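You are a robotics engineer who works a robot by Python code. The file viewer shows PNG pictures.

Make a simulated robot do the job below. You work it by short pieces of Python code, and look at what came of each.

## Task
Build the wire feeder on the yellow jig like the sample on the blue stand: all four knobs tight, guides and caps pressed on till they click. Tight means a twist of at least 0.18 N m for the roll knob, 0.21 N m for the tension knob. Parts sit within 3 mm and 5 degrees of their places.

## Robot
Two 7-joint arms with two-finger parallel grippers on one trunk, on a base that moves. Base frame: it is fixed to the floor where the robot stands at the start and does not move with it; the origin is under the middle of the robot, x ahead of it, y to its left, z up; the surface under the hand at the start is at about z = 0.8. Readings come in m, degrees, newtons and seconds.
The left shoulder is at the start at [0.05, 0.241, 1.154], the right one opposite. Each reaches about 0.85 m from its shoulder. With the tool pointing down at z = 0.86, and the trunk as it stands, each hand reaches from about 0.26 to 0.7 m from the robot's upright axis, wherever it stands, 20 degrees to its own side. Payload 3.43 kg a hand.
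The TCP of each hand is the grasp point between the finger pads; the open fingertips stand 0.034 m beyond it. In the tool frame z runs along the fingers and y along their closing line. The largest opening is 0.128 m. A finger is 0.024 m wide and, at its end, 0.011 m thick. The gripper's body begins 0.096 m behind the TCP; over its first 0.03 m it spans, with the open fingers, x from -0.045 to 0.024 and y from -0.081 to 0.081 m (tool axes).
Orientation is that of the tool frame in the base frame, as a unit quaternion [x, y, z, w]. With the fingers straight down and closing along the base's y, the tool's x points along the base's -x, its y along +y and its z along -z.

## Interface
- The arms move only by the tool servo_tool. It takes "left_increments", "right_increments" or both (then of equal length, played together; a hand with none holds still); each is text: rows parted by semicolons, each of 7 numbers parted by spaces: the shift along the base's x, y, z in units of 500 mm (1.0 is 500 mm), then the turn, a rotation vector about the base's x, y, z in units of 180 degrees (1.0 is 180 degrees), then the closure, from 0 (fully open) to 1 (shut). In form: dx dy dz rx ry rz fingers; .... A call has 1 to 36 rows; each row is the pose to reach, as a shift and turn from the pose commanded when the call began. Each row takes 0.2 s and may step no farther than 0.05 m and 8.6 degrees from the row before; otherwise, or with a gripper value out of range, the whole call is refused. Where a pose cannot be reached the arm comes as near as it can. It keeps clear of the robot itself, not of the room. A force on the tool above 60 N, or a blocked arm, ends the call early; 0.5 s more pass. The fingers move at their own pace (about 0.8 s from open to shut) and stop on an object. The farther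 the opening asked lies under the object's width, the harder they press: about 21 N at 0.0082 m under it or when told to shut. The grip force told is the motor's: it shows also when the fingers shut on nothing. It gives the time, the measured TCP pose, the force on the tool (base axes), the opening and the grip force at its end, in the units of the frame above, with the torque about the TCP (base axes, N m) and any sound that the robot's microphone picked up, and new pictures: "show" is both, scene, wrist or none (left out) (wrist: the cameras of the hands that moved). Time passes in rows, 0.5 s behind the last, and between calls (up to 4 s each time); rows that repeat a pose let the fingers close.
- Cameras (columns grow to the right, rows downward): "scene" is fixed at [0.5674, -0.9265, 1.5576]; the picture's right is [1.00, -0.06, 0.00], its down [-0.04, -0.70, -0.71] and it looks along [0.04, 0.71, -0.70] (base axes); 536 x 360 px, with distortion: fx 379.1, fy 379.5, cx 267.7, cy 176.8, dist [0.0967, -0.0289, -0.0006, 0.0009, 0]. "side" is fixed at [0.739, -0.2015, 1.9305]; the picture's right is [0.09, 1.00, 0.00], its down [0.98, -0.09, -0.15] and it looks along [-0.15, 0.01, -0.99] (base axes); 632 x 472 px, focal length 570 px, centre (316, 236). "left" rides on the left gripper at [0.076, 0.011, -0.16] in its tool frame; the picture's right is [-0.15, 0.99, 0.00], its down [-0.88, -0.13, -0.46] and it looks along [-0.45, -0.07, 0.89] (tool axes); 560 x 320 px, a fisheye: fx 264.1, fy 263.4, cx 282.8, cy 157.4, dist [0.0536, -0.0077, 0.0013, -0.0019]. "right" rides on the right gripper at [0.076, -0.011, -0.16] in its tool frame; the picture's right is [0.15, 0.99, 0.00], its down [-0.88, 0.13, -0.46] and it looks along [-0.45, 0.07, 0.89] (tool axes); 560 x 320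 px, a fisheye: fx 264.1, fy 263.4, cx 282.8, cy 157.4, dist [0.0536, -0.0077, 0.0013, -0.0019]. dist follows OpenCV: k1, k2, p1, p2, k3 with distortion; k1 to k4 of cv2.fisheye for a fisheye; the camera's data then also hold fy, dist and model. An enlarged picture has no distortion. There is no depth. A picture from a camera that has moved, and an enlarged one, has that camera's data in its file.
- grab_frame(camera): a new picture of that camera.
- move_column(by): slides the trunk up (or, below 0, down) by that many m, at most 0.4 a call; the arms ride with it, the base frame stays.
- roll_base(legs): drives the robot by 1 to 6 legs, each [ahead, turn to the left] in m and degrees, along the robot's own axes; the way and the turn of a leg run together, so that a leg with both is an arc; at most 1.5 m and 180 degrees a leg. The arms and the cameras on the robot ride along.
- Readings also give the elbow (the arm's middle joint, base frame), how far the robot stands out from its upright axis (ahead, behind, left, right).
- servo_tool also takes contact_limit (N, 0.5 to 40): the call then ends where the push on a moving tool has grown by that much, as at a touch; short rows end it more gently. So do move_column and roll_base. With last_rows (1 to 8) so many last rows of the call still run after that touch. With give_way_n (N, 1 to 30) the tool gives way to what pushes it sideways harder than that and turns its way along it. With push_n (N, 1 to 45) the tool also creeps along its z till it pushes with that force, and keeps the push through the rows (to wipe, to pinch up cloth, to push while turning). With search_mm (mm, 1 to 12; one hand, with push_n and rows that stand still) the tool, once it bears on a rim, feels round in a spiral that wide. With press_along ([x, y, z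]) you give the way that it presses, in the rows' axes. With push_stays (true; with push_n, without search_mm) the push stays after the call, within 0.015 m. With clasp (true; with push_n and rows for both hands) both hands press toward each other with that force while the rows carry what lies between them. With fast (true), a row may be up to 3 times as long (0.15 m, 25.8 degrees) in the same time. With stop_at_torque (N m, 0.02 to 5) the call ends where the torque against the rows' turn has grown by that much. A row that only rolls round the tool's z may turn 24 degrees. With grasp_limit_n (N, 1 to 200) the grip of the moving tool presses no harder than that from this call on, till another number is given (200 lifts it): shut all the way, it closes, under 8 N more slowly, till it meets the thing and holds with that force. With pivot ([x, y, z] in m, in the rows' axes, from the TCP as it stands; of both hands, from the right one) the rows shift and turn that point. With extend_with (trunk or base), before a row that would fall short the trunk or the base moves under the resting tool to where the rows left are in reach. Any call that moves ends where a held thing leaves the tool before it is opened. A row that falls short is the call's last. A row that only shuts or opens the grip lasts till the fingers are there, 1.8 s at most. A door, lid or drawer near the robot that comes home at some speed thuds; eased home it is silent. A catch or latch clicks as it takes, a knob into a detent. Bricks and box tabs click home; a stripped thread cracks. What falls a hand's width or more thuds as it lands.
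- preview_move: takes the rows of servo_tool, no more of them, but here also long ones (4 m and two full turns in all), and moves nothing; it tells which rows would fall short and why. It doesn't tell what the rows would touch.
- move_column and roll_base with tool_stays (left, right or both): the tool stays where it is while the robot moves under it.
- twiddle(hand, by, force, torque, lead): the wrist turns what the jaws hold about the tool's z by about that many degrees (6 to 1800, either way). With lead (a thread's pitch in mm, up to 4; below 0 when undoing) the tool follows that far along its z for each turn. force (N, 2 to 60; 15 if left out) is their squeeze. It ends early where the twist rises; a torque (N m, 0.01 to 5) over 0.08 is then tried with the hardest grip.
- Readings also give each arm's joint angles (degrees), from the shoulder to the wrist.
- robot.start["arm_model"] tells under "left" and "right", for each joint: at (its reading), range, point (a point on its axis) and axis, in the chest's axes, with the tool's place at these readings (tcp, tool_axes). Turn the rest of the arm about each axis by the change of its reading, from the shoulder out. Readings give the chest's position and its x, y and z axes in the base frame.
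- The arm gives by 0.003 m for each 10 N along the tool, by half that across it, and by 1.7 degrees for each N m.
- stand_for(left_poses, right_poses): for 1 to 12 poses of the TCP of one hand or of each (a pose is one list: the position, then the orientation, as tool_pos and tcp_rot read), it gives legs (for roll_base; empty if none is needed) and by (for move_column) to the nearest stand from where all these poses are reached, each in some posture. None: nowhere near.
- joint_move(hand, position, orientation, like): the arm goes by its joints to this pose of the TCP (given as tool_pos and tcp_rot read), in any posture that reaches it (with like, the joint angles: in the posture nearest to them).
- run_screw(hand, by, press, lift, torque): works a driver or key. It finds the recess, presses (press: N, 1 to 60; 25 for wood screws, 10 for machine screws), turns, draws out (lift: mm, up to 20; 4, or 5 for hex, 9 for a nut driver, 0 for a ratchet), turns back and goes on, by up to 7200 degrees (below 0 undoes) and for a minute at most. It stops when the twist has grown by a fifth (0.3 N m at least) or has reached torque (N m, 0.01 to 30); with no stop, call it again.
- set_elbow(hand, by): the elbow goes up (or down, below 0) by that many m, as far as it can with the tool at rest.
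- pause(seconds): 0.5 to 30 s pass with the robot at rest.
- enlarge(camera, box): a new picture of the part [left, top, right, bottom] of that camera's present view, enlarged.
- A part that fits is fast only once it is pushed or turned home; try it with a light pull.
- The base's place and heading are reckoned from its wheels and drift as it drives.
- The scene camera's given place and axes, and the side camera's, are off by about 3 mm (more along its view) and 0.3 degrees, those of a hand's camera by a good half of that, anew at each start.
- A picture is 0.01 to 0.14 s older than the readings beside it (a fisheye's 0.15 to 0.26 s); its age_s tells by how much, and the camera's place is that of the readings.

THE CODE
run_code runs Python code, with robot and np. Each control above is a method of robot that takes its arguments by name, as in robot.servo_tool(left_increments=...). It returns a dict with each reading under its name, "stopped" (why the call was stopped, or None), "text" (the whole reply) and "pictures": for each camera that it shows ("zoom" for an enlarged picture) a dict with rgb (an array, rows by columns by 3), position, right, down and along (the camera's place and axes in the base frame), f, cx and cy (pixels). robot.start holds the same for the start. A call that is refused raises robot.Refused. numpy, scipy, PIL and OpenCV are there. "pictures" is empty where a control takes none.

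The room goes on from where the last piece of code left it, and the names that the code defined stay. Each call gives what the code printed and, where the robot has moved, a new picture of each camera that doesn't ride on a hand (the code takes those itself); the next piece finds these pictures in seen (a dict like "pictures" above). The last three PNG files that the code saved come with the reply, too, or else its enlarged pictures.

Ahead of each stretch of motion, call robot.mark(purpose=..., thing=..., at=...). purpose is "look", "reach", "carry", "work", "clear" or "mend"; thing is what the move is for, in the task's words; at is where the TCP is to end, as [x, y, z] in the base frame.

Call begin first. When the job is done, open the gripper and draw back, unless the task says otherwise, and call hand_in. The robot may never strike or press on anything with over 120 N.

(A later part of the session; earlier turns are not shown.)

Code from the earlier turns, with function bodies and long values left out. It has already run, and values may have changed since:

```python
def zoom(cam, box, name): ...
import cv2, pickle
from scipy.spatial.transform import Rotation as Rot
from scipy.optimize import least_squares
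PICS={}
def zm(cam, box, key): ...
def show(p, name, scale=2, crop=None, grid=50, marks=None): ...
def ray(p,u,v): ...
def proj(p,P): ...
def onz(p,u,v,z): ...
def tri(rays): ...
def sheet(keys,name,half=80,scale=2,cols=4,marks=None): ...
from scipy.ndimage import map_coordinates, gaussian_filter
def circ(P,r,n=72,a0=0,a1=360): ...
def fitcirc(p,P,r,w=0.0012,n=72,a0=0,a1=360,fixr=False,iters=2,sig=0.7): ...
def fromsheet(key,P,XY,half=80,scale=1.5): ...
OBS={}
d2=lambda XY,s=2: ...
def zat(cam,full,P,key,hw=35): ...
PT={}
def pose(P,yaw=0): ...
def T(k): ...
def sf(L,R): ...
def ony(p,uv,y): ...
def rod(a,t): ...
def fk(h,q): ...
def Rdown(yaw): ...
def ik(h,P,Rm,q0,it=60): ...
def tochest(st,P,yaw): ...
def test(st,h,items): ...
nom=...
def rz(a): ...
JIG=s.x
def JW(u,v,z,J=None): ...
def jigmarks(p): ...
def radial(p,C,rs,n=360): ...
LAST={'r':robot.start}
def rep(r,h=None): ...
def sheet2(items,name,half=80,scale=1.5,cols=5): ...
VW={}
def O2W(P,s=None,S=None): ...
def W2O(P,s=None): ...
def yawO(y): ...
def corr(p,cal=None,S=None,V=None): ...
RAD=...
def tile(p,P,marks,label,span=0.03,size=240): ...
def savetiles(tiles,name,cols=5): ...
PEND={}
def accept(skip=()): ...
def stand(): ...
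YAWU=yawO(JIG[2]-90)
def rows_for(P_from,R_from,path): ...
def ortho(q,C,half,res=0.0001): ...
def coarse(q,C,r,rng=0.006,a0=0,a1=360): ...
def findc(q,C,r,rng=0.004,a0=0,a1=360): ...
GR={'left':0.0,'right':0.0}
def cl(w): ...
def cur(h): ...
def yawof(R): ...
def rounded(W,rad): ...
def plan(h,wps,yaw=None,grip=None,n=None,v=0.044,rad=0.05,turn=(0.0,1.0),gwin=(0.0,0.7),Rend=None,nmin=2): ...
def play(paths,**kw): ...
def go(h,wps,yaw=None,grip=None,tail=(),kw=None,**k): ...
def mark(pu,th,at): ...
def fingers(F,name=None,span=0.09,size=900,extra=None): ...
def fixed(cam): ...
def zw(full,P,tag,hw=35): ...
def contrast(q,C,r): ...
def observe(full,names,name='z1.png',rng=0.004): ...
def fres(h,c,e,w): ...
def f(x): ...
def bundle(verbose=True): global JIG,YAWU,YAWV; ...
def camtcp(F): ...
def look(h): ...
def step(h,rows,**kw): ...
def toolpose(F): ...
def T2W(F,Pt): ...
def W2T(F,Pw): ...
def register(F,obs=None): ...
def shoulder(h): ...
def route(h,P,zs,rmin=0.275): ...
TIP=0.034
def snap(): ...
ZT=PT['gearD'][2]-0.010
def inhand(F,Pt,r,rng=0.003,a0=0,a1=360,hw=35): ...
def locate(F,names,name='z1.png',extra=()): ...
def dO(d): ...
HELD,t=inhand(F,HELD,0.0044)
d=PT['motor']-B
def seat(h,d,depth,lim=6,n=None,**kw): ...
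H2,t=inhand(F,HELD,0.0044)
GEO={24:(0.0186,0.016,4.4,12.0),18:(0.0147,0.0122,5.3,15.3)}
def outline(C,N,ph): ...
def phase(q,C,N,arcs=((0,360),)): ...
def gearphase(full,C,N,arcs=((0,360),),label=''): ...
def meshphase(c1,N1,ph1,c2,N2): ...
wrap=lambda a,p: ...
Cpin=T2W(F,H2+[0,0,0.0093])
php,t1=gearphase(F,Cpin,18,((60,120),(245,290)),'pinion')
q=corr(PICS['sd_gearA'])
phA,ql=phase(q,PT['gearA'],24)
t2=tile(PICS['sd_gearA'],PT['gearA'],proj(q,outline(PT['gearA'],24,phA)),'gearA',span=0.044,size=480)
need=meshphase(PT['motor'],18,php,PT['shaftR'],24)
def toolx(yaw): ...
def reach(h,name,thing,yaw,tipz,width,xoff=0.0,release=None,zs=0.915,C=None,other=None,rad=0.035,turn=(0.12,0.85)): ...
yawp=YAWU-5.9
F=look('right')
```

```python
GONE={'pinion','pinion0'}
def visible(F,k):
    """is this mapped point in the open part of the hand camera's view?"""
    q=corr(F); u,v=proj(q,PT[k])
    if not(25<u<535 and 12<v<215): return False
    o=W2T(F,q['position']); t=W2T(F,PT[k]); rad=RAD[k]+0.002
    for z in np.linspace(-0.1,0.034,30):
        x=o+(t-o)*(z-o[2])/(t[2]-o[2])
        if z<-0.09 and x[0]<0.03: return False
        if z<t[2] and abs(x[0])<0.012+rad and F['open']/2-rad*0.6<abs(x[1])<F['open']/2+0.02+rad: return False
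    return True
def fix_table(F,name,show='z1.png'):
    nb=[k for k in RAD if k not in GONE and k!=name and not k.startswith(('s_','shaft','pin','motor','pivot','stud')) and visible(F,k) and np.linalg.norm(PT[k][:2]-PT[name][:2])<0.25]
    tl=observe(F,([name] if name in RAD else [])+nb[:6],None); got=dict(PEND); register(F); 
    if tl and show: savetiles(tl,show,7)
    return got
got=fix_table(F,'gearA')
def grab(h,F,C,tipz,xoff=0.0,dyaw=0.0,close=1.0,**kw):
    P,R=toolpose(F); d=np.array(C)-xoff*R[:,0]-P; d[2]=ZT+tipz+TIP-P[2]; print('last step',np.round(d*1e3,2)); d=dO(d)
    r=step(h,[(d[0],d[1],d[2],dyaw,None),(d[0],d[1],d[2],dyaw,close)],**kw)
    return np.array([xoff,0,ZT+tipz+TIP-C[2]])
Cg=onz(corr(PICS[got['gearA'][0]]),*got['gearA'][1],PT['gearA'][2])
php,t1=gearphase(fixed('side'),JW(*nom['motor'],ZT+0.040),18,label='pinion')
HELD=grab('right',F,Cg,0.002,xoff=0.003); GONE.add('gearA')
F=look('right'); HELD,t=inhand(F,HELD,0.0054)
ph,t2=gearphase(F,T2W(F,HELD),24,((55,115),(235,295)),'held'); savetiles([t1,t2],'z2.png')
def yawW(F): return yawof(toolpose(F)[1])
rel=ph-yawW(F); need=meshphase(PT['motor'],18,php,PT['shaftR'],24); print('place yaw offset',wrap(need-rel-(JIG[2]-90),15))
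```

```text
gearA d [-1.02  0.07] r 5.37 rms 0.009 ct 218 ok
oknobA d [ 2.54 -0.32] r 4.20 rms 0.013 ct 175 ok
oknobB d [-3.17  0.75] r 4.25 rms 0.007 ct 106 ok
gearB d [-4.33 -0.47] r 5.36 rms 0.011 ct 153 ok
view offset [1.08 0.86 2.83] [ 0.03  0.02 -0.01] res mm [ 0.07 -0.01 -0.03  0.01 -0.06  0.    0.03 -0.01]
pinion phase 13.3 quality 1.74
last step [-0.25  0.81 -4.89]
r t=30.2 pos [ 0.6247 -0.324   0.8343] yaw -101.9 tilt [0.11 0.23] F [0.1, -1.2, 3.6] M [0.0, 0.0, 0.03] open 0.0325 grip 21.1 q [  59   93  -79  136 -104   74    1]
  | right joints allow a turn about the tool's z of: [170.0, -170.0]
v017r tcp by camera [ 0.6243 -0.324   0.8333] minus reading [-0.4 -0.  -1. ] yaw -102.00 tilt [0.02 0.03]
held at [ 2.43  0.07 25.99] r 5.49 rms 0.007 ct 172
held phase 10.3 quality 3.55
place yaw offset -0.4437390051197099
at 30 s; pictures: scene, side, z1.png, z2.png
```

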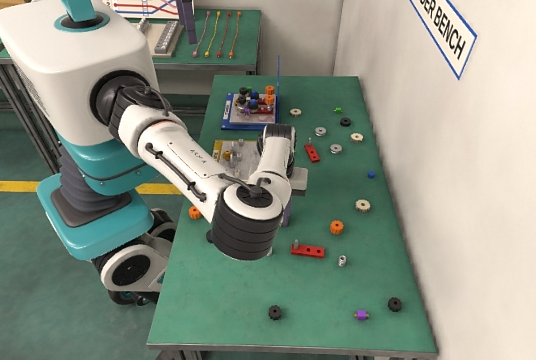

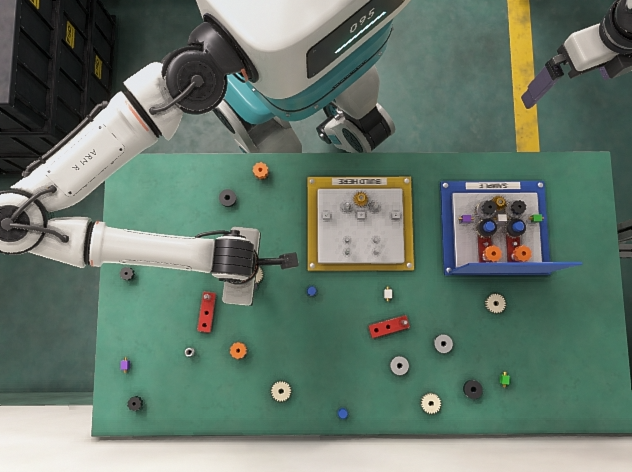

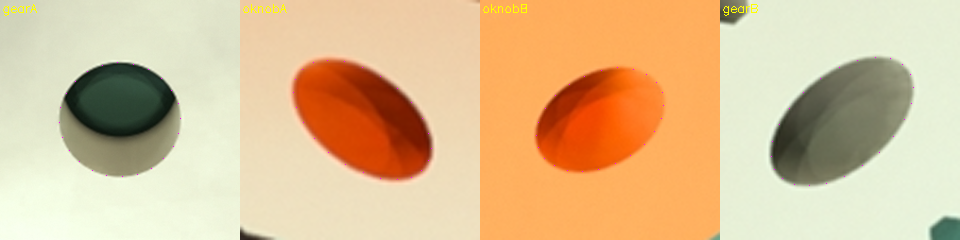

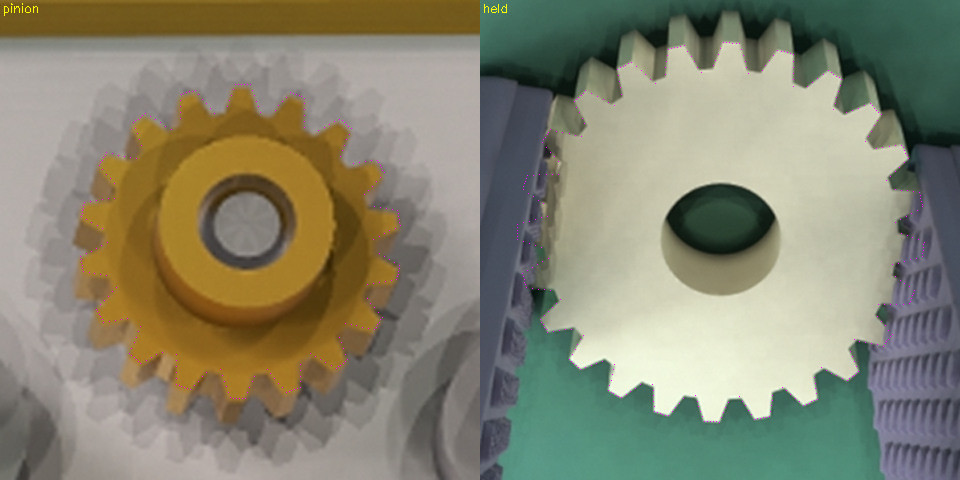

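```python
def fitgear(q,C,N,ph,arcs=((0,360),)):
    """returns centre (with height from the apparent size), phase"""
    rt,rr,at,ab=GEO[N]; C=np.array(C,float); im=gaussian_filter(q['rgb'].astype(float),(0.7,0.7,0))
    cx=lambda r,t: r*np.exp(1j*np.radians(t)); base=[];nr=[]
    for u,v,fs in((cx(rr,-ab/2),cx(rt,-at/2),(0.3,0.5,0.7)),(cx(rt,-at/2),cx(rt,at/2),(0.35,0.5,0.65)),(cx(rt,at/2),cx(rr,ab/2),(0.3,0.5,0.7))):
        for f in fs: base.append(u+(v-u)*f); nr.append(-1j*(v-u)/abs(v-u))
    base=np.array(base);nr=np.array(nr)
    for it in range(3):
        a=np.array([x for x in ph+360*np.arange(N)/N if any((x-lo)%360<=hi-lo for lo,hi in arcs)]); e=np.exp(1j*np.radians(a))[:,None]
        z=(e*base).ravel(); m=(e*nr).ravel(); ds=np.linspace(-0.0005,0.0005,41); Z=z[:,None]+m[:,None]*ds
        uv=proj(q,np.c_[Z.real.ravel()+C[0],Z.imag.ravel()+C[1],np.full(Z.size,C[2])])
        v=np.array([map_coordinates(im[...,c],[uv[:,1],uv[:,0]],order=1) for c in range(3)]).reshape(3,*Z.shape)
        g=gaussian_filter(np.linalg.norm(np.gradient(v,axis=2),axis=0),(0,1.5)); w=np.maximum(g-0.6*g.max(1,keepdims=True),0); d=(w*ds).sum(1)/np.maximum(w.sum(1),1e-9)
        W=np.minimum(g.max(1)/np.median(g.max(1)),1); dot=lambda a,b:(a*np.conj(b)).real
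        A=np.c_[m.real,m.imag,dot(z,m)/rt,dot(1j*z,m)/rt,np.ones(len(z))]
        x=least_squares(lambda x:W*(A@x-d*1e3),np.zeros(5),loss='cauchy',f_scale=0.05).x*1e-3
        C[:2]+=x[:2]; C=q['position']+(C-q['position'])/(1+x[2]/rt); ph+=np.degrees(x[3]/rt)
    return C,ph%(360/N),x[4]
for k in('gearA','gearB','gearC','gearD'):
    q=corr(PICS['sd_'+k]); ph_,_=phase(q,PT[k],24); C,ph_,b=fitgear(q,PT[k],24,ph_); D=np.linalg.norm(PT[k]-q['position'])
    print(k,'tip radius %.3f'%(18.6*D/np.linalg.norm(C-q['position'])),'phase %.2f bias %.2f'%(ph_,b*1e3))
ARC=lambda yw,w=35:((yw+180-w,yw+180+w),(yw-w,yw+w))
for key,arcs in(('v016r_tips',((0,360),)),('v017r_ph',ARC(yawW(F)))):
    p=PICS[key]; q=corr(p); C0=PT['gearA'] if key[3]=='6' else T2W(F,HELD)
    C,ph_,b=fitgear(q,C0,24,10.2,arcs); print(key,'in tool',np.round(W2T(p,C)*1e3,2),'phase %.2f bias %.2f'%(ph_,b*1e3))
r=rep(robot.pause(seconds=0.5),'right'); F=look('right')
p=zw(F,T2W(F,HELD),'ph',45); C,ph_,b=fitgear(corr(p),T2W(F,HELD),24,10.2,ARC(yawW(F))); print('settled',np.round(W2T(p,C)*1e3,2),ph_,b)
got=fix_table(F,'oknobB',show=None); print(toolpose(F)[0])
```

```text
gearA tip radius 18.592 phase 10.12 bias -0.01
gearB tip radius 18.599 phase 2.93 bias -0.01
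gearC tip radius 18.600 phase 13.15 bias -0.02
gearD tip radius 18.595 phase 11.92 bias -0.03
v016r_tips in tool [ 3.63 -0.25 31.01] phase 10.09 bias -0.05
v017r_ph in tool [ 2.77  0.   25.2 ] phase 10.27 bias -0.05
r t=30.7 pos [ 0.6247 -0.324   0.8343] yaw -101.9 tilt [0.11 0.23] F [0.0, 0.3, 2.7] M [-0.03, 0.03, -0.01] open 0.0325 grip 21.2 q [  59   93  -79  136 -104   74    1]
v018r tcp by camera [ 0.6243 -0.324   0.8333] minus reading [-0.4 -0.  -1. ] yaw -102.00 tilt [0.02 0.03]
settled [ 2.77 -0.   25.19] 10.269365071549018 -5.207018436980814e-05
oknobB d [-0.9 -0. ] r 4.31 rms 0.007 ct 106 ok
gearB d [-1.4   0.13] r 5.41 rms 0.010 ct 164 ok
view offset [0.74 0.32 0.16] [ 0.03 -0.06 -0.11] res mm [-0.02 -0.03  0.03  0.03]
[ 0.6264 -0.3177  0.8334]
at 31 s; pictures: scene, side, 335_zoom.png, 336_zoom.png, 337_zoom.png
```

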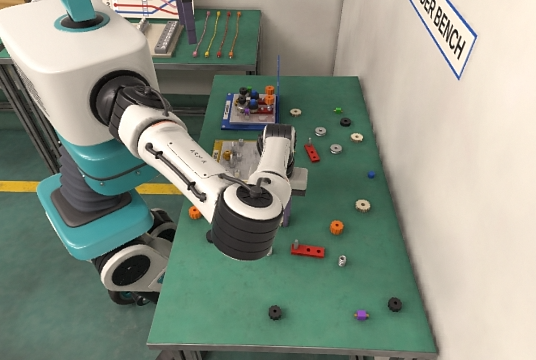

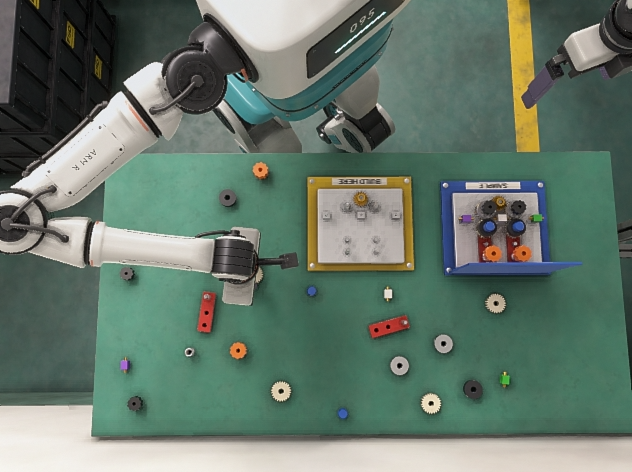

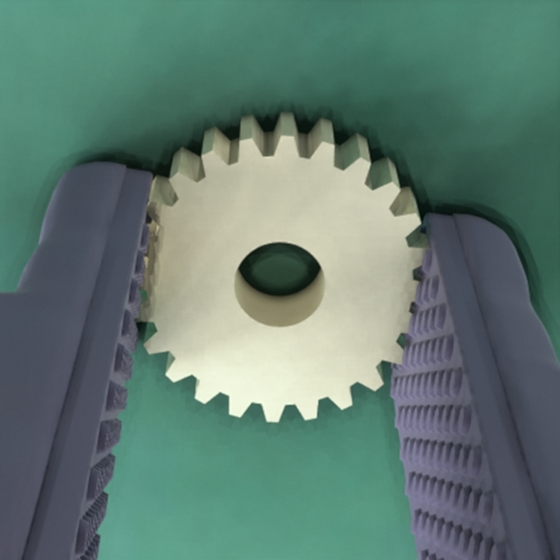

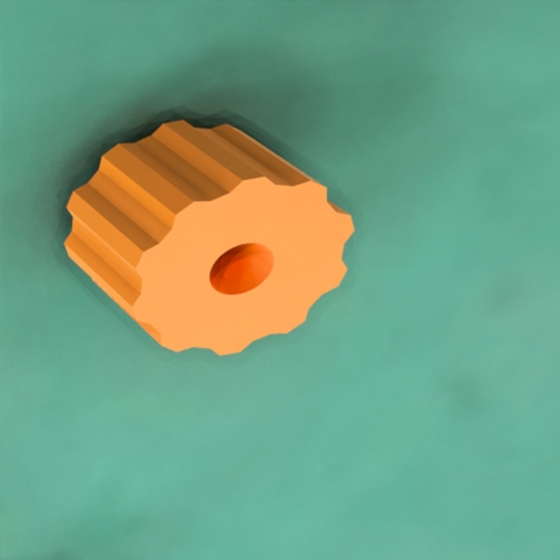

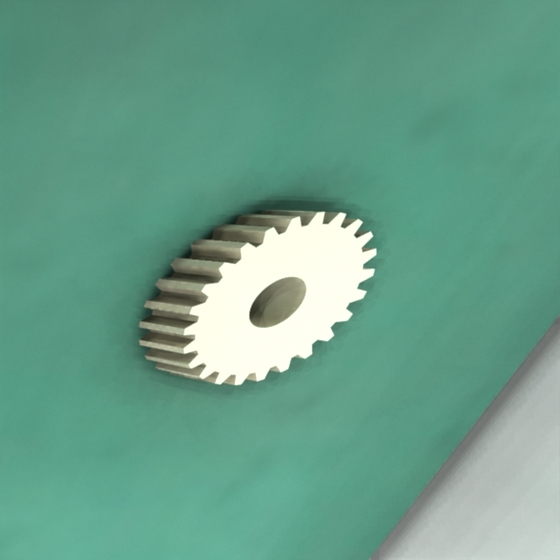

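```python
TIP=0.0352
_plan=plan
def plan(h,wps,yaw=None,grip=None,soft=True,**k):
    path=_plan(h,wps,yaw,grip,**k)
    if soft and len(path)>1 and len(path)<=34:
        E,Rr,g=path[-1]; e=path[-2][0]-E; L=np.linalg.norm(e); e=e/max(L,1e-9); a=min(0.0015,L*0.3)
        path=path[:-1]+[(E+e*a,Rr,g),(E+e*a*0.2,Rr,g),(E,Rr,g)]
    return path
def reach(h,name,thing,yaw,tipz,width,xoff=0.0,release=None,zs=0.915,C=None,other=None,rad=0.035,turn=(0.12,0.85),pu='reach'):
    P=W2O(PT[name] if C is None else C)-xoff*toolx(yaw); P[2]=ZT+tipz+TIP
    pre=[]
    if release is not None:
        Pc,Rc=cur(h); GR[h]=cl(release); pre=[(Pc,Rc,GR[h])]
    mark(pu,thing,P)
    paths={h:pre+plan(h,route(h,P,zs),yaw,cl(width),rad=rad,gwin=(0.15,0.4),turn=turn)}; paths.update(other or {})
    return play(paths)
def carry(h,thing,target,held,height,yaw,zseat,gap=0.005,zs=0.918,other=None,turn=(0.1,0.85)):
    """held: top of the part in the tool frame; hover with its underside gap above target"""
    P=W2O(target)-held[0]*toolx(yaw); P[2]=target[2]+gap+held[2]+height
    mark('carry',thing,[P[0],P[1],zseat+held[2]+height])
    paths={h:plan(h,route(h,P,max(zs,P[2]+0.008)),yaw,rad=0.035,turn=turn)}; paths.update(other or {})
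    return play(paths)
JM=['pinW','pivotL','pivotR','studL','studR','rivNL','rivFL','rivFR','rivNR']
def fix_jig(F,extra=(),name='z1.png',more=()):
    nb=[k for k in list(JM)+list(more) if visible(F,k)]
    tl=observe(F,nb,None); register(F); savetiles(tl+list(extra),name,7)
def heldgear(F,H,rel):
    p=zw(F,T2W(F,H),'ph',45); q=corr(p); yw=yawW(F); C,_,_=findc(q,T2W(F,H),0.0054,0.003)
    ph,_=phase(q,C,24,ARC(yw)); C,ph,b=fitgear(q,C,24,ph,ARC(yw)); H=W2T(F,C)
    print('gear in hand',np.round(H*1e3,2),'rel phase %.2f (was %.2f)'%((ph-yw)%15,rel%15)); return H,ph-yw,tile(p,C,proj(q,outline(C,24,ph)),'held',span=0.044)
HELD=np.array([0.00277,0,0.0252]); rel=10.27-yawW(F); ZP=ZT+0.020
r=carry('right','cream gear (right drive)',PT['shaftR'],HELD,0.010,YAWU+wrap(need-rel-(JIG[2]-90),15),ZP+0.010)
F=look('right'); fix_jig(F); HELD,rel,t=heldgear(F,HELD,rel)
php,t1=gearphase(F,JW(*nom['motor'],ZT+0.040),18,((60,250),),label='pinion'); savetiles([t1,cv2.resize(t,(480,480))],'z2.png')
need=meshphase(PT['motor'],18,php,PT['shaftR'],24); dyaw=wrap(need-rel-yawW(F),15)
d=PT['shaftR']-T2W(F,HELD+[0,0,0.010]); print('to go',d*1e3,'turn',dyaw)
```

```text
r t=34.0 pos [ 0.5144 -0.1264  0.9021] yaw -96.6 tilt [-0.17 -0.15] F [0.1, 0.7, 0.4] M [0.01, 0.0, 0.0] open 0.0325 grip 21.4 q [ 74  42 -77 136 -97 100  43]
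  | right joints allow a turn about the tool's z of: [130.0, -210.0]
v019r tcp by camera [ 0.5135 -0.1268  0.9008] minus reading [-0.9 -0.4 -1.3] yaw -96.86 tilt [-0.07 -0.25]
pinW d [-2.23  2.09] r 1.58 rms 0.036 ct 42 ok
pivotL d [-0.84 -0.53] r 2.99 rms 0.007 ct 50 ok
pivotR d [-0.82 -0.58] r 2.99 rms 0.010 ct 86 ok
studL d [-0.86 -0.55] r 2.99 rms 0.011 ct 126 ok
studR d [-0.89 -0.63] r 2.99 rms 0.011 ct 165 ok
view offset [ 1.08  0.13 -0.42] [0.02 0.02 0.13] res mm [ 0.93  2.56 -0.03 -0.1  -0.18 -0.03  0.06 -0.05 -0.06  0.  ]
gear in hand [ 2.96 -0.03 24.86] rel phase 6.10 (was 6.25)
pinion phase 15.1 quality 1.36
to go [ 0.0256  0.0029 -3.1718] turn -0.923620255133514
at 34 s; pictures: scene, side, z1.png, z2.png
```

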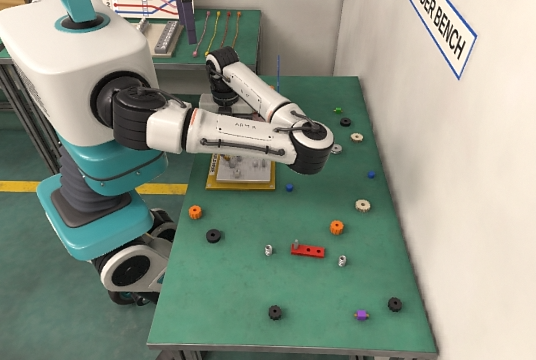

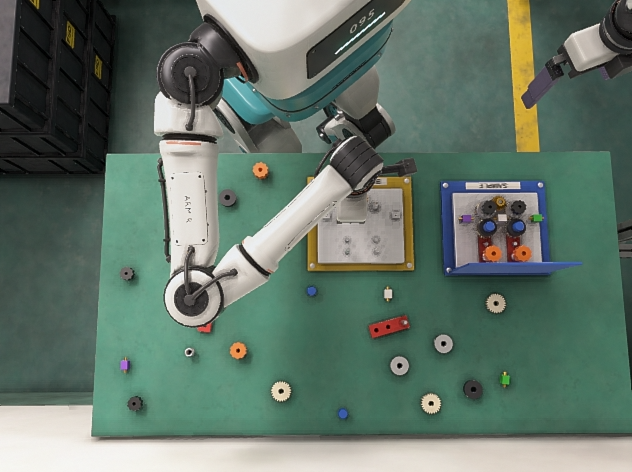

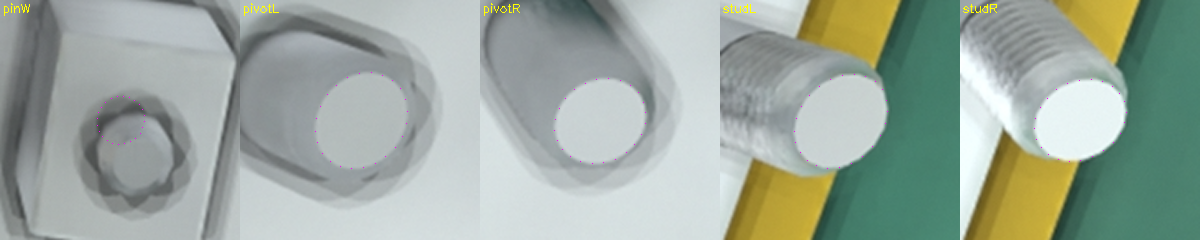

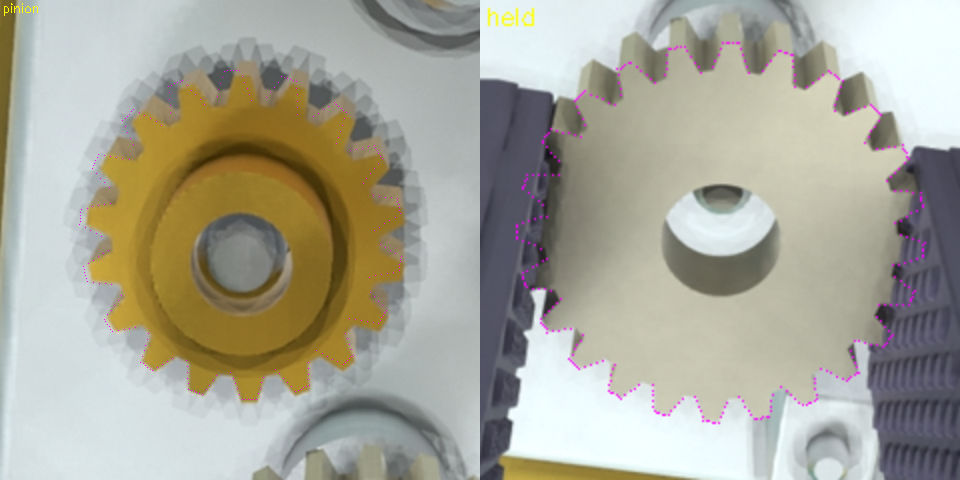

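```python
_register=register
def register(F,obs=None):
    obs=dict(PEND) if obs is None else dict(obs); v=F['view']
    while True:
        def f(x):
            q=corr(F,V={v:x}); r=[]
            for k,(key,uv) in obs.items():
                p=PICS[key]; d=PT[k]-q['position']; z=d@q['along']
                r+=list(np.array([d@q['right']/z-(uv[0]-p['cx'])/p['f'],d@q['down']/z-(uv[1]-p['cy'])/p['f']])*z/0.00012)
            return np.r_[r,x[:3]/[0.0015,0.0015,0.0015],x[3:]/[0.002,0.002,0.004]]
        s=least_squares(f,np.zeros(6),x_scale=1e-3); s=least_squares(f,s.x,x_scale=1e-3,loss='cauchy',f_scale=1.5); VW[v]=s.x
        e=np.linalg.norm(s.fun[:-6].reshape(-1,2),axis=1)*0.12
        if len(e)<=2 or e.max()<0.45: break
        k=list(obs)[int(np.argmax(e))]; print('dropped',k,round(e.max(),2)); del obs[k]
    print('view offset',np.round(s.x[:3]*1e3,2),np.round(np.degrees(s.x[3:]),2),'res',dict(zip(obs,np.round(e,2).tolist())))
import io,contextlib
def quiet(fn,*a,**k):
    with contextlib.redirect_stdout(io.StringIO()): return fn(*a,**k)
def fix_jig(F,extra=(),name=None,more=()):
    nb=[k for k in list(JM)+list(more) if visible(F,k)]
    tl=quiet(observe,F,nb,None); register(F)
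    if name: savetiles(tl+list(extra),name,7)
fix_jig(F)
q=corr(PICS[F['view']+'_ph']); C,php,b=fitgear(q,JW(*nom['motor'],ZT+0.040),18,13.3); print('pinion',(C-JW(*nom['motor'],ZT+0.040))*1e3,php)
need=meshphase(PT['motor'],18,php,PT['shaftR'],24); dyaw=wrap(need-rel-yawW(F),15)
B=T2W(F,HELD+[0,0,0.010]); d=PT['shaftR']-B; print('to go',d*1e3,'turn',dyaw)
def seat(h,d,depth,lim=6,dyaw=0,quick=0.0,**kw):
    n=max(2,int(np.ceil(depth/0.005))); z0=cur(h)[0][2]
    rows=[(d[0],d[1],-min(0.0015,depth/n),dyaw,None)]+[(d[0],d[1],-depth*(i+1)/n,dyaw,None) for i in range(n)]
    r=step(h,rows,contact_limit=lim,**kw); print('sank %.1f of %.1f mm'%((z0-cur(h)[0][2])*1e3,depth*1e3)); return r
def rep(r,h=None):
    LAST['r']=r
    for hh in ([h] if h else ['left','right']):
        Rm=Rot.from_quat(r[hh+'_tcp_rot']).as_matrix()
        print(f"{hh[0]} t={r['clock']:.1f} pos",np.round(r[hh+'_tool_pos'],4),f"yaw {yawof(Rm):.1f} tilt",np.round(np.degrees(Rm[:2,2]),2),'F',r[hh+'_contact_force'],'M',r[hh+'_moment'],'open',r[hh+'_opening'],'grip',r[hh+'_finger_force'],'q',np.round(r[hh+'_joint angles']).astype(int))
    known=('clock','left_','right_','trunk travel','robot x','stands out','chest ','left joints allow','right joints allow')
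    for ln in r['text'].splitlines():
        if ln.strip() and not ln.startswith(known): print('  |',ln)
    return r
r=seat('right',dO(d),B[2]-(ZP+0.010)+0.0025,lim=5,dyaw=dyaw)
F=look('right'); fix_jig(F); H2,rel2,t=heldgear(F,HELD,rel); print('gear top above table',(T2W(F,H2)-PT['shaftR']*[1,1,0]-[0,0,ZT])*1e3); fingers(F,'z2.png',span=0.08,size=700)
```

```text
dropped pinW 3.03
view offset [0.75 0.47 0.11] [0.01 0.   0.07] res {'pivotL': 0.02, 'pivotR': 0.05, 'studL': 0.02, 'studR': 0.06}
pinion [ 0.1136 -0.2754 -0.7321] 13.196597505121987
to go [ 0.3869 -0.2949 -3.7188] turn 0.5662719120112882
r t=36.6 pos [ 0.5146 -0.1254  0.8648] yaw -96.2 tilt [-0.17 -0.15] F [1.0, -0.6, 0.8] M [-0.04, 0.0, 0.02] open 0.0325 grip 20.7 q [  69   43  -81  135 -104   97   41]
  | stopped in row 9 (right hand): the force on the tool changed by as much as was asked; the commanded pose now lies on the row's line, as far along as the tool got
sank 37.3 of 39.7 mm
v020r tcp by camera [ 0.5147 -0.1273  0.8627] minus reading [ 0.1 -1.9 -2.1] yaw -96.27 tilt [-0.18 -0.19]
view offset [0.54 0.98 0.6 ] [-0.01 -0.02 -0.08] res {'pinW': 0.11, 'pivotL': 0.04, 'pivotR': 0.06, 'studL': 0.03, 'studR': 0.03}
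gear in hand [ 3.47 -0.78 21.55] rel phase 4.26 (was 6.10)
gear top above table [-0.1911  0.9021 42.9574]
at 37 s; pictures: scene, side, z2.png
```

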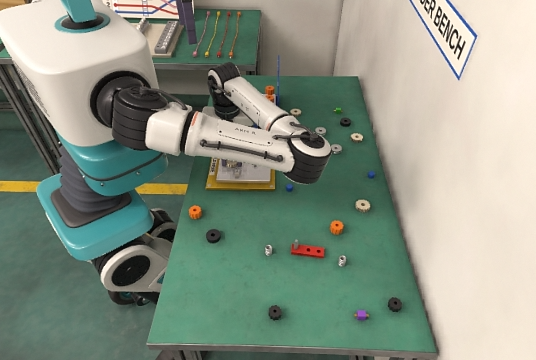

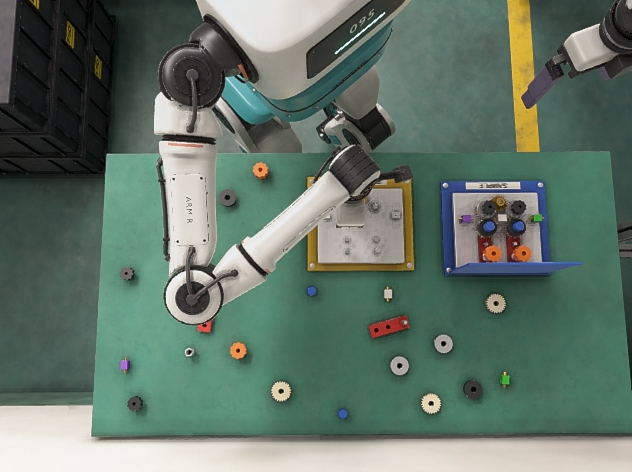

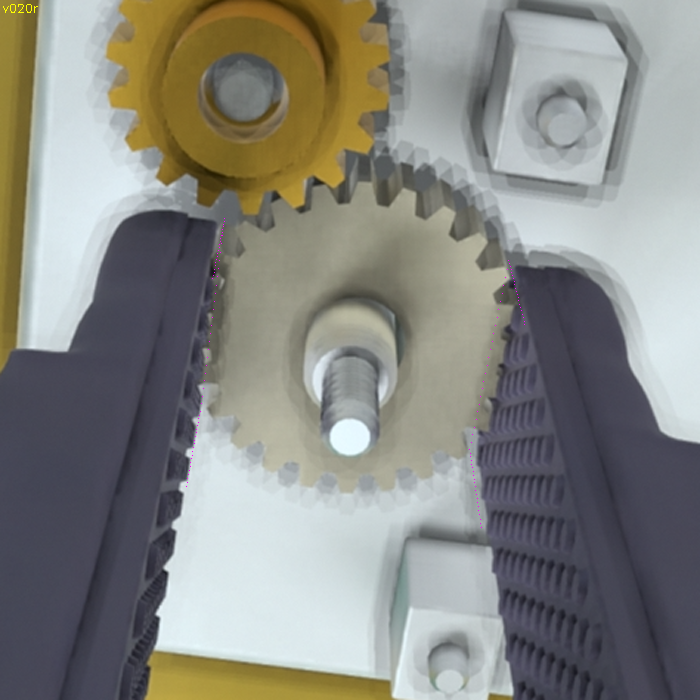

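```python
mark('clear','cream gear (right drive)',cur('right')[0]+[0,0,0.05])
need=meshphase(PT['motor'],18,13.2,PT['shaftL'],24); turn=wrap(need-2.93,15); print(turn)
quiet(observe,fixed('side'),['gearB'],None); print('gearB still there:', 'gearB' in PEND)
r=reach('right','gearB','cream gear (left drive)',YAWU-turn,0.005,0.052,xoff=-0.003,release=0.044)
F=look('right'); got=fix_table(F,'gearB'); fingers(F,'z2.png',span=0.07,size=500)
tl=[]
for nm,k,N in(('pinion','motor',18),('gearR','shaftR',24)):
    C0=JW(*nom[k],ZT+0.040); p=zw(fixed('side'),C0,'ph',30); q=corr(p); ph_,ql=phase(q,C0,N); print(nm,ph_,ql); tl.append(tile(p,C0,proj(q,outline(C0,N,ph_)),nm,span=0.05,size=400))
savetiles(tl,'z3.png')
```

```text
4.441312078982726
gearB still there: True
r t=41.6 pos [ 0.8565 -0.2857  0.8379] yaw -99.8 tilt [ 0.13 -0.34] F [0.5, 0.2, 0.8] M [-0.01, -0.04, -0.03] open 0.0514 grip 0.1 q [ 68  65 -73  80 -98  85 -32]
v021r tcp by camera [ 0.855 -0.286  0.839] minus reading [-1.5 -0.3  1.1] yaw -100.08 tilt [ 0.05 -0.34]
gearB d [-0.16 -0.45] r 5.47 rms 0.009 ct 211 ok
capA d [-0.63  0.08] r 7.81 rms 0.011 ct 50 ok
rivFR d [-0.52 -0.18] r 4.94 rms 0.009 ct 97 ok
view offset [ 0.64 -0.07 -0.86] [ 0.03  0.14 -0.02] res {'gearB': 0.03, 'capA': 0.25, 'rivFR': 0.11}
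pinion 13.4 1.7295903990887764
gearR 2.1 1.3086230526904592
at 42 s; pictures: scene, side, z1.png, z2.png, z3.png
```

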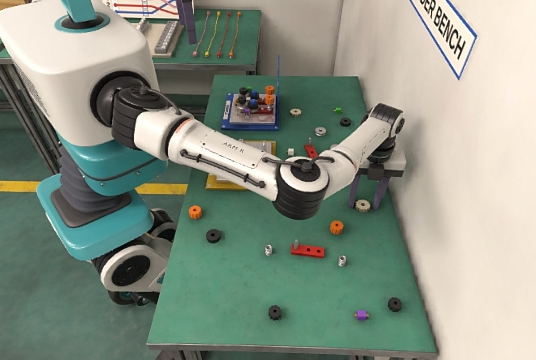

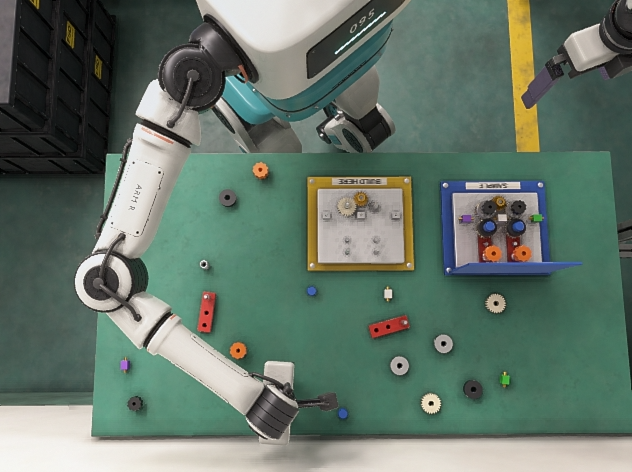

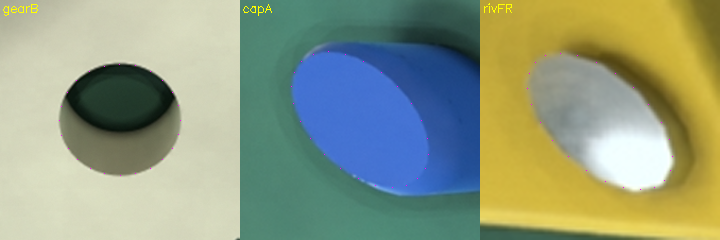

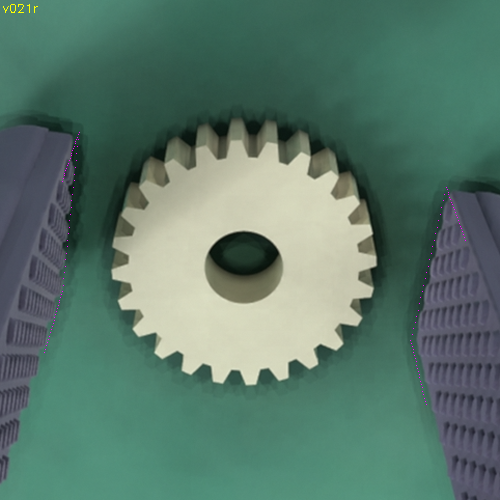

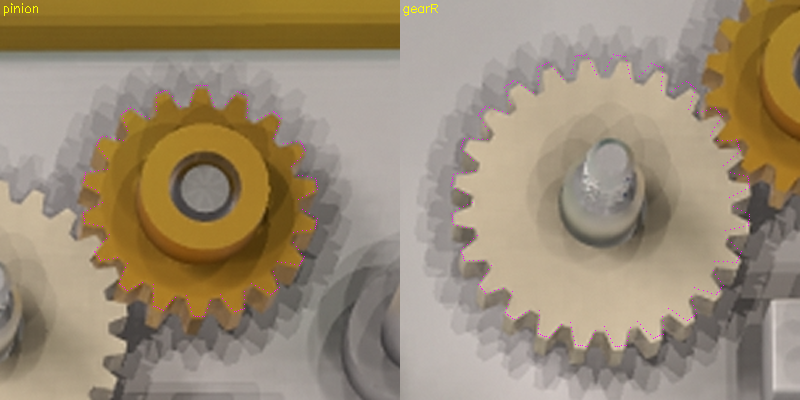

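```python
def pickgear(h,F,name,xoff,tipz=0.0015):
    p=zw(F,PT[name],'ph',45); q=corr(p); C,_,_=findc(q,PT[name],0.0054,0.004); ph,_=phase(q,C,24); C,ph,b=fitgear(q,C,24,ph)
    print('size-based height error %.2f mm'%((C[2]-PT[name][2])*1e3),'phase',ph)
    P,R=toolpose(F); d=C-xoff*R[:,0]-P; d[2]=C[2]-0.010+tipz+TIP-P[2]; print('last step',np.round(d*1e3,2)); d=dO(d)
    r=step(h,[(d[0],d[1],d[2],0,None),(d[0],d[1],d[2],0,1.0)]); GONE.add(name)
    F=look(h); H,rel,t=heldgear(F,np.array([xoff,0,TIP+tipz-0.010]),ph-yawW(F)); return H,rel
def held_ok(h,w,tol=0.004):
    o=LAST['r'][h+'_opening']; ok=abs(o-w)<tol and LAST['r'][h+'_finger_force']>10
    if not ok: raise RuntimeError('grip reads %.4f, expected %.4f'%(o,w))
HELD,rel=pickgear('right',F,'gearB',-0.003); held_ok('right',0.033)
r=carry('right','cream gear (left drive)',PT['shaftL'],HELD,0.010,YAWU+wrap(need-rel-(JIG[2]-90),15),ZP+0.010)
F=look('right'); fix_jig(F); HELD,rel,t=heldgear(F,HELD,rel)
dyaw=wrap(need-rel-yawW(F),15); B=T2W(F,HELD+[0,0,0.010]); d=PT['shaftL']-B; print('to go',d*1e3,'turn',dyaw); fingers(F,'z2.png',span=0.08,size=600)
```

```text
size-based height error -0.38 mm phase 2.955670777721949
last step [-0.59  0.48 -2.83]
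r t=42.8 pos [ 0.8548 -0.2865  0.8355] yaw -100.0 tilt [0.09 0.07] F [-0.1, 0.0, -0.4] M [0.02, 0.02, 0.02] open 0.0332 grip 21.0 q [ 68  66 -73  80 -98  85 -32]
v022r tcp by camera [ 0.8528 -0.2853  0.8353] minus reading [-2.   1.2 -0.2] yaw -100.10 tilt [0.01 0.07]
gear in hand [-2.71  0.04 26.3 ] rel phase 11.96 (was 11.93)
r t=47.3 pos [ 0.5194 -0.0653  0.9031] yaw -95.8 tilt [-0.15  0.17] F [0.6, 0.2, -0.6] M [-0.02, -0.01, 0.02] open 0.0332 grip 21.3 q [ 79  32 -80 124 -96  98  41]
v023r tcp by camera [ 0.5202 -0.0654  0.9032] minus reading [ 0.8 -0.1  0.1] yaw -95.92 tilt [-0.15  0.02]
view offset [0.14 0.76 0.69] [ 0.02 -0.06 -0.04] res {'pinW': 0.34, 'pivotL': 0.01, 'studL': 0.04, 'rivNL': 0.04, 'rivFL': 0.03}
gear in hand [-2.63 -0.01 26.26] rel phase 11.93 (was 11.96)
to go [ 0.6625 -0.8839 -5.2808] turn 0.27782253357942466
at 47 s; pictures: scene, side, z2.png
```

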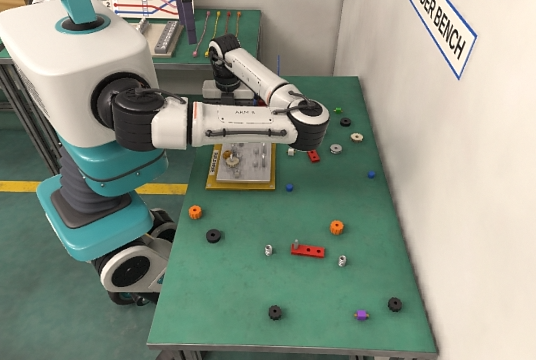

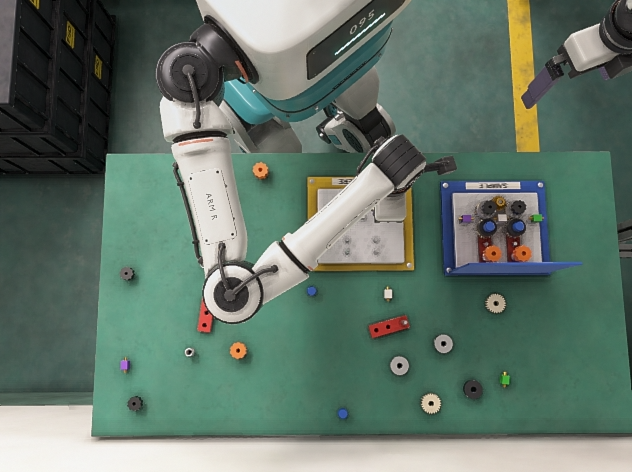

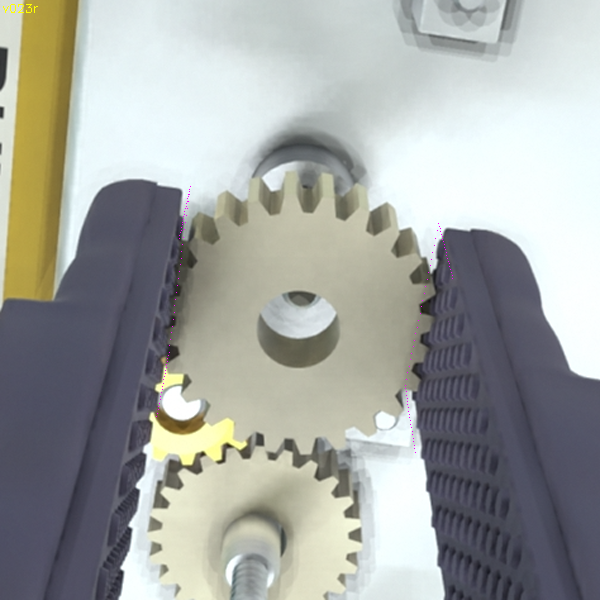

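```python
r=seat('right',dO(d),B[2]-(ZP+0.010)+0.0025,lim=5,dyaw=dyaw)
F=look('right'); fix_jig(F); print('gear top above table',(T2W(F,HELD)-PT['shaftL']*[1,1,0]-[0,0,ZT])*1e3); fingers(F,'z2.png',span=0.08,size=600)
def rectpts(C,a,b,yaw,n=10):
    t=np.linspace(-1,1,n); L=np.r_[np.c_[t*a/2,0*t+b/2],np.c_[t*a/2,0*t-b/2],np.c_[0*t+a/2,t*b/2],np.c_[0*t-a/2,t*b/2]]
    return np.array(C)+np.c_[L,np.zeros(len(L))]@rz(yaw).T
def fitrect(q,C,a,b,yaw,w=0.0012,sides=(0,1,2,3),fixed_size=False):
    """level rectangle, a along yaw; sides: +b,-b,+a,-a"""
    im=gaussian_filter(np.sqrt(q['rgb'].astype(float)+8),(0.7,0.7,0)); C=np.array(C,float)
    for it in range(4):
        A=[];D=[];ds=np.linspace(-w,w,49); Rr=rz(yaw)
        for sd in sides:
            for t in np.linspace(-0.8,0.8,14):
                pt,m=[((t*a/2,b/2),(0,1)),((t*a/2,-b/2),(0,-1)),((a/2,t*b/2),(1,0)),((-a/2,t*b/2),(-1,0))][sd]
                uv=proj(q,C+(np.r_[pt,0]+np.outer(ds,np.r_[m,0]))@Rr.T)
                v=np.array([map_coordinates(im[...,c],[uv[:,1],uv[:,0]],order=1) for c in range(3)])
                g=gaussian_filter(np.linalg.norm(np.gradient(v,axis=1),axis=0),1.5); i=int(np.argmax((g*np.exp(-0.5*(ds/w)**2))[2:-2]))+2
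                lo,hi=max(i-5,0),min(i+6,49); ww=np.maximum(g[lo:hi]-0.6*g[i],0); D.append((ds[lo:hi]*ww).sum()/max(ww.sum(),1e-9))
                A.append([m[0],m[1],(-pt[1]*m[0]+pt[0]*m[1])/0.01]+([0,0] if fixed_size else [abs(m[0])/2,abs(m[1])/2]))
        A=np.array(A);D=np.array(D)*1e3; s=least_squares(lambda x:np.r_[A@x-D,x*0.01],np.zeros(5),loss='cauchy',f_scale=0.08); x=s.x*1e-3
        C+=Rr@np.r_[x[:2],0]; yaw+=np.degrees(x[2]/0.01); a+=x[3]; b+=x[4]; w*=0.7
    return C,a,b,yaw,float(np.median(np.abs(s.fun[:-5])))
tl=[]; GY={}
for k in('white','purple','green'):
    for key in('sd_'+k,'sc_'+k):
        q=corr(PICS[key]); C,a,b,yw,rms=fitrect(q,PT[k],0.017,0.0135,-5); print(key,C-PT[k],'%.2f x %.2f yaw %.1f rms %.3f'%(a*1e3,b*1e3,yw,rms))
        tl.append(tile(PICS[key],C,proj(q,rectpts(C,a,b,yw)),key,span=0.036,size=330))
        if key[:2]=='sd': GY[k]=yw
        OBS[k]=[o for o in OBS[k] if o[0]!=key]+[(key,proj(q,C))]
    print(k,tri([ray(corr(PICS[a]),*b) for a,b in OBS[k]]))
savetiles(tl,'z1.png',4)
```

```text
r t=50.1 pos [ 0.5213 -0.0666  0.8646] yaw -95.8 tilt [0.01 0.16] F [0.2, -0.2, 0.2] M [-0.03, 0.02, 0.0] open 0.0332 grip 21.1 q [  75   33  -84  124 -102   95   40]
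  | stopped in row 10 (right hand): the force on the tool changed by as much as was asked; the commanded pose now lies on the row's line, as far along as the tool got
sank 38.5 of 41.2 mm
v024r tcp by camera [ 0.5199 -0.0665  0.8652] minus reading [-1.4  0.1  0.6] yaw -95.86 tilt [-0.01  0.17]
view offset [ 1.3   0.68 -0.92] [-0.02  0.03 -0.08] res {'pinW': 0.26, 'pivotL': 0.07, 'studL': 0.07, 'rivNL': 0.04, 'rivFL': 0.07}
gear top above table [ 0.0189 -0.3338 39.1649]
sd_white [ 0.0003 -0.0002  0.    ] 16.96 x 13.06 yaw -6.9 rms 0.020
sc_white [-0.0002  0.0004  0.    ] 16.12 x 13.33 yaw -6.7 rms 0.008
white (array([ 0.6885, -0.0543,  0.8152]), [0.0002995722000986376, 0.00029957220009878537])
sd_purple [-0.0003 -0.0003  0.    ] 16.32 x 12.80 yaw -3.8 rms 0.022
sc_purple [-0.0005  0.0002  0.    ] 17.50 x 12.84 yaw -3.3 rms 0.003
purple (array([ 0.7786, -0.5723,  0.8154]), [0.00017632927560027765, 0.00017632927560023485])
sd_green [-0.0005 -0.0008  0.    ] 16.27 x 12.86 yaw -11.2 rms 0.017
sc_green [-0.0002  0.0004  0.    ] 15.99 x 13.37 yaw -10.8 rms 0.011
green (array([0.8709, 0.1505, 0.8156]), [3.0125109843027198e-05, 3.0125109843091383e-05])
at 50 s; pictures: scene, side, z2.png, z1.png
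```

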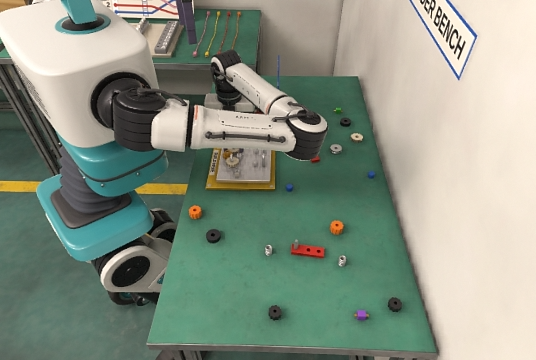

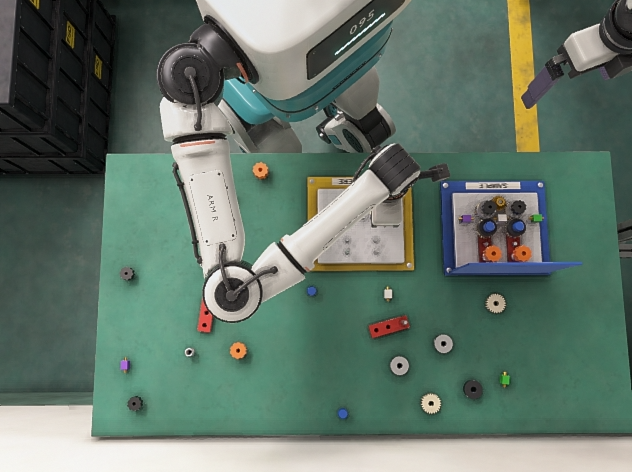

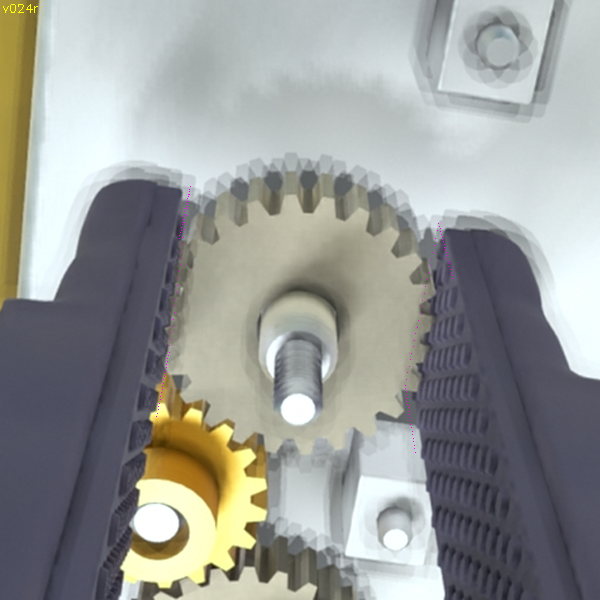

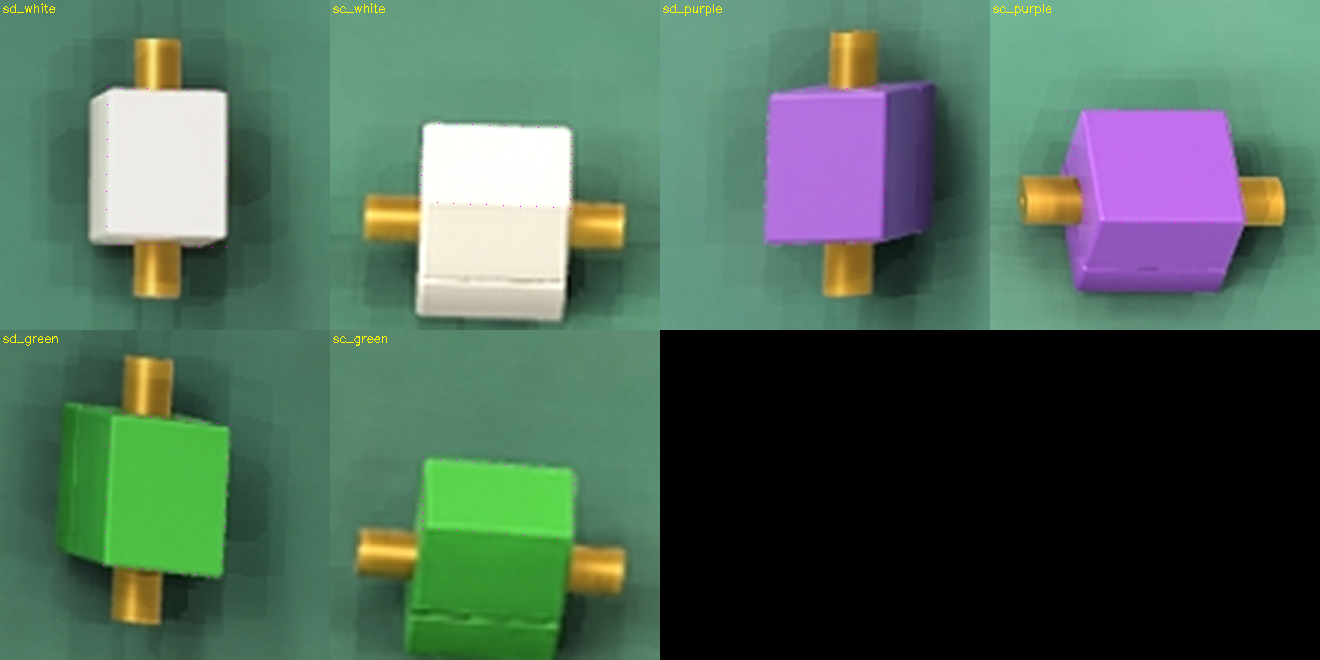

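```python
for k in('white','purple','green'): PT[k]=tri([ray(corr(PICS[a]),*b) for a,b in OBS[k]])[0]
GH=np.mean([PT[k][2] for k in('white','purple','green')])-ZT; print('guide height',GH)
mark('clear','cream gear (left drive)',cur('right')[0]+[0,0,0.05])
r=reach('right','white','white guide',yawO(GY['white']),0.008,0.028,release=0.044)
F=look('right'); got=fix_table(F,'white',show=None)
def findguide(F,C,yw,**k):
    p=zw(F,C,'guide',40); q=corr(p); C2,a,b,yw,rms=fitrect(q,C,0.016,0.013,yw,w=0.002,**k); C2,a,b,yw,rms=fitrect(q,C2,0.016,0.013,yw,w=0.0006,**k)
    print('guide d',np.round((C2-C)*1e3,2),'%.2f x %.2f yaw %.1f rms %.3f'%(a*1e3,b*1e3,yw,rms),'in tool',np.round(W2T(F,C2)*1e3,2))
    return C2,yw,tile(p,C2,proj(q,rectpts(C2,a,b,yw)),'guide',span=0.04,size=450)
Cg,yw,t=findguide(F,PT['white'],GY['white'])
Lf=look('left'); p=zw(Lf,PT['s_white'],'t',30); t2=tile(p,PT['s_white'],[],'sample from the left',span=0.09,size=450)
savetiles([t,t2],'z1.png')
```

```text
guide height 0.016545299753143783
r t=56.4 pos [ 0.692  -0.0611  0.8416] yaw -7.7 tilt [0.24 0.1 ] F [0.6, 0.4, -0.4] M [0.0, -0.04, -0.03] open 0.0279 grip 0.1 q [  76   40  -83   96 -101   89  -81]
v025r tcp by camera [ 0.6927 -0.0617  0.8421] minus reading [ 0.7 -0.6  0.5] yaw -7.87 tilt [0.2  0.01]
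capA d [0.49 0.23] r 7.77 rms 0.017 ct 49 ok
gearD d [-0.15 -1.44] r 5.41 rms 0.009 ct 130 ok
rivFL d [ 0.51 -0.72] r 4.91 rms 0.030 ct 205 ok
rivFR d [ 0.68 -0.17] r 4.92 rms 0.019 ct 196 ok
view offset [-0.76  0.49  0.71] [ 0.02 -0.05 -0.05] res {'capA': 0.16, 'gearD': 0.02, 'rivFL': 0.06, 'rivFR': 0.13}
guide d [-0.04 -0.36  0.  ] 15.90 x 13.40 yaw -6.3 rms 0.007 in tool [-0.12 -0.71 27.6 ]
v026l tcp by camera [0.3993 0.2391 1.0793] minus reading [ 0.1  1.6 -1.3] yaw 14.99 tilt [0.13 0.3 ]
at 56 s; pictures: scene, side, z1.png
```

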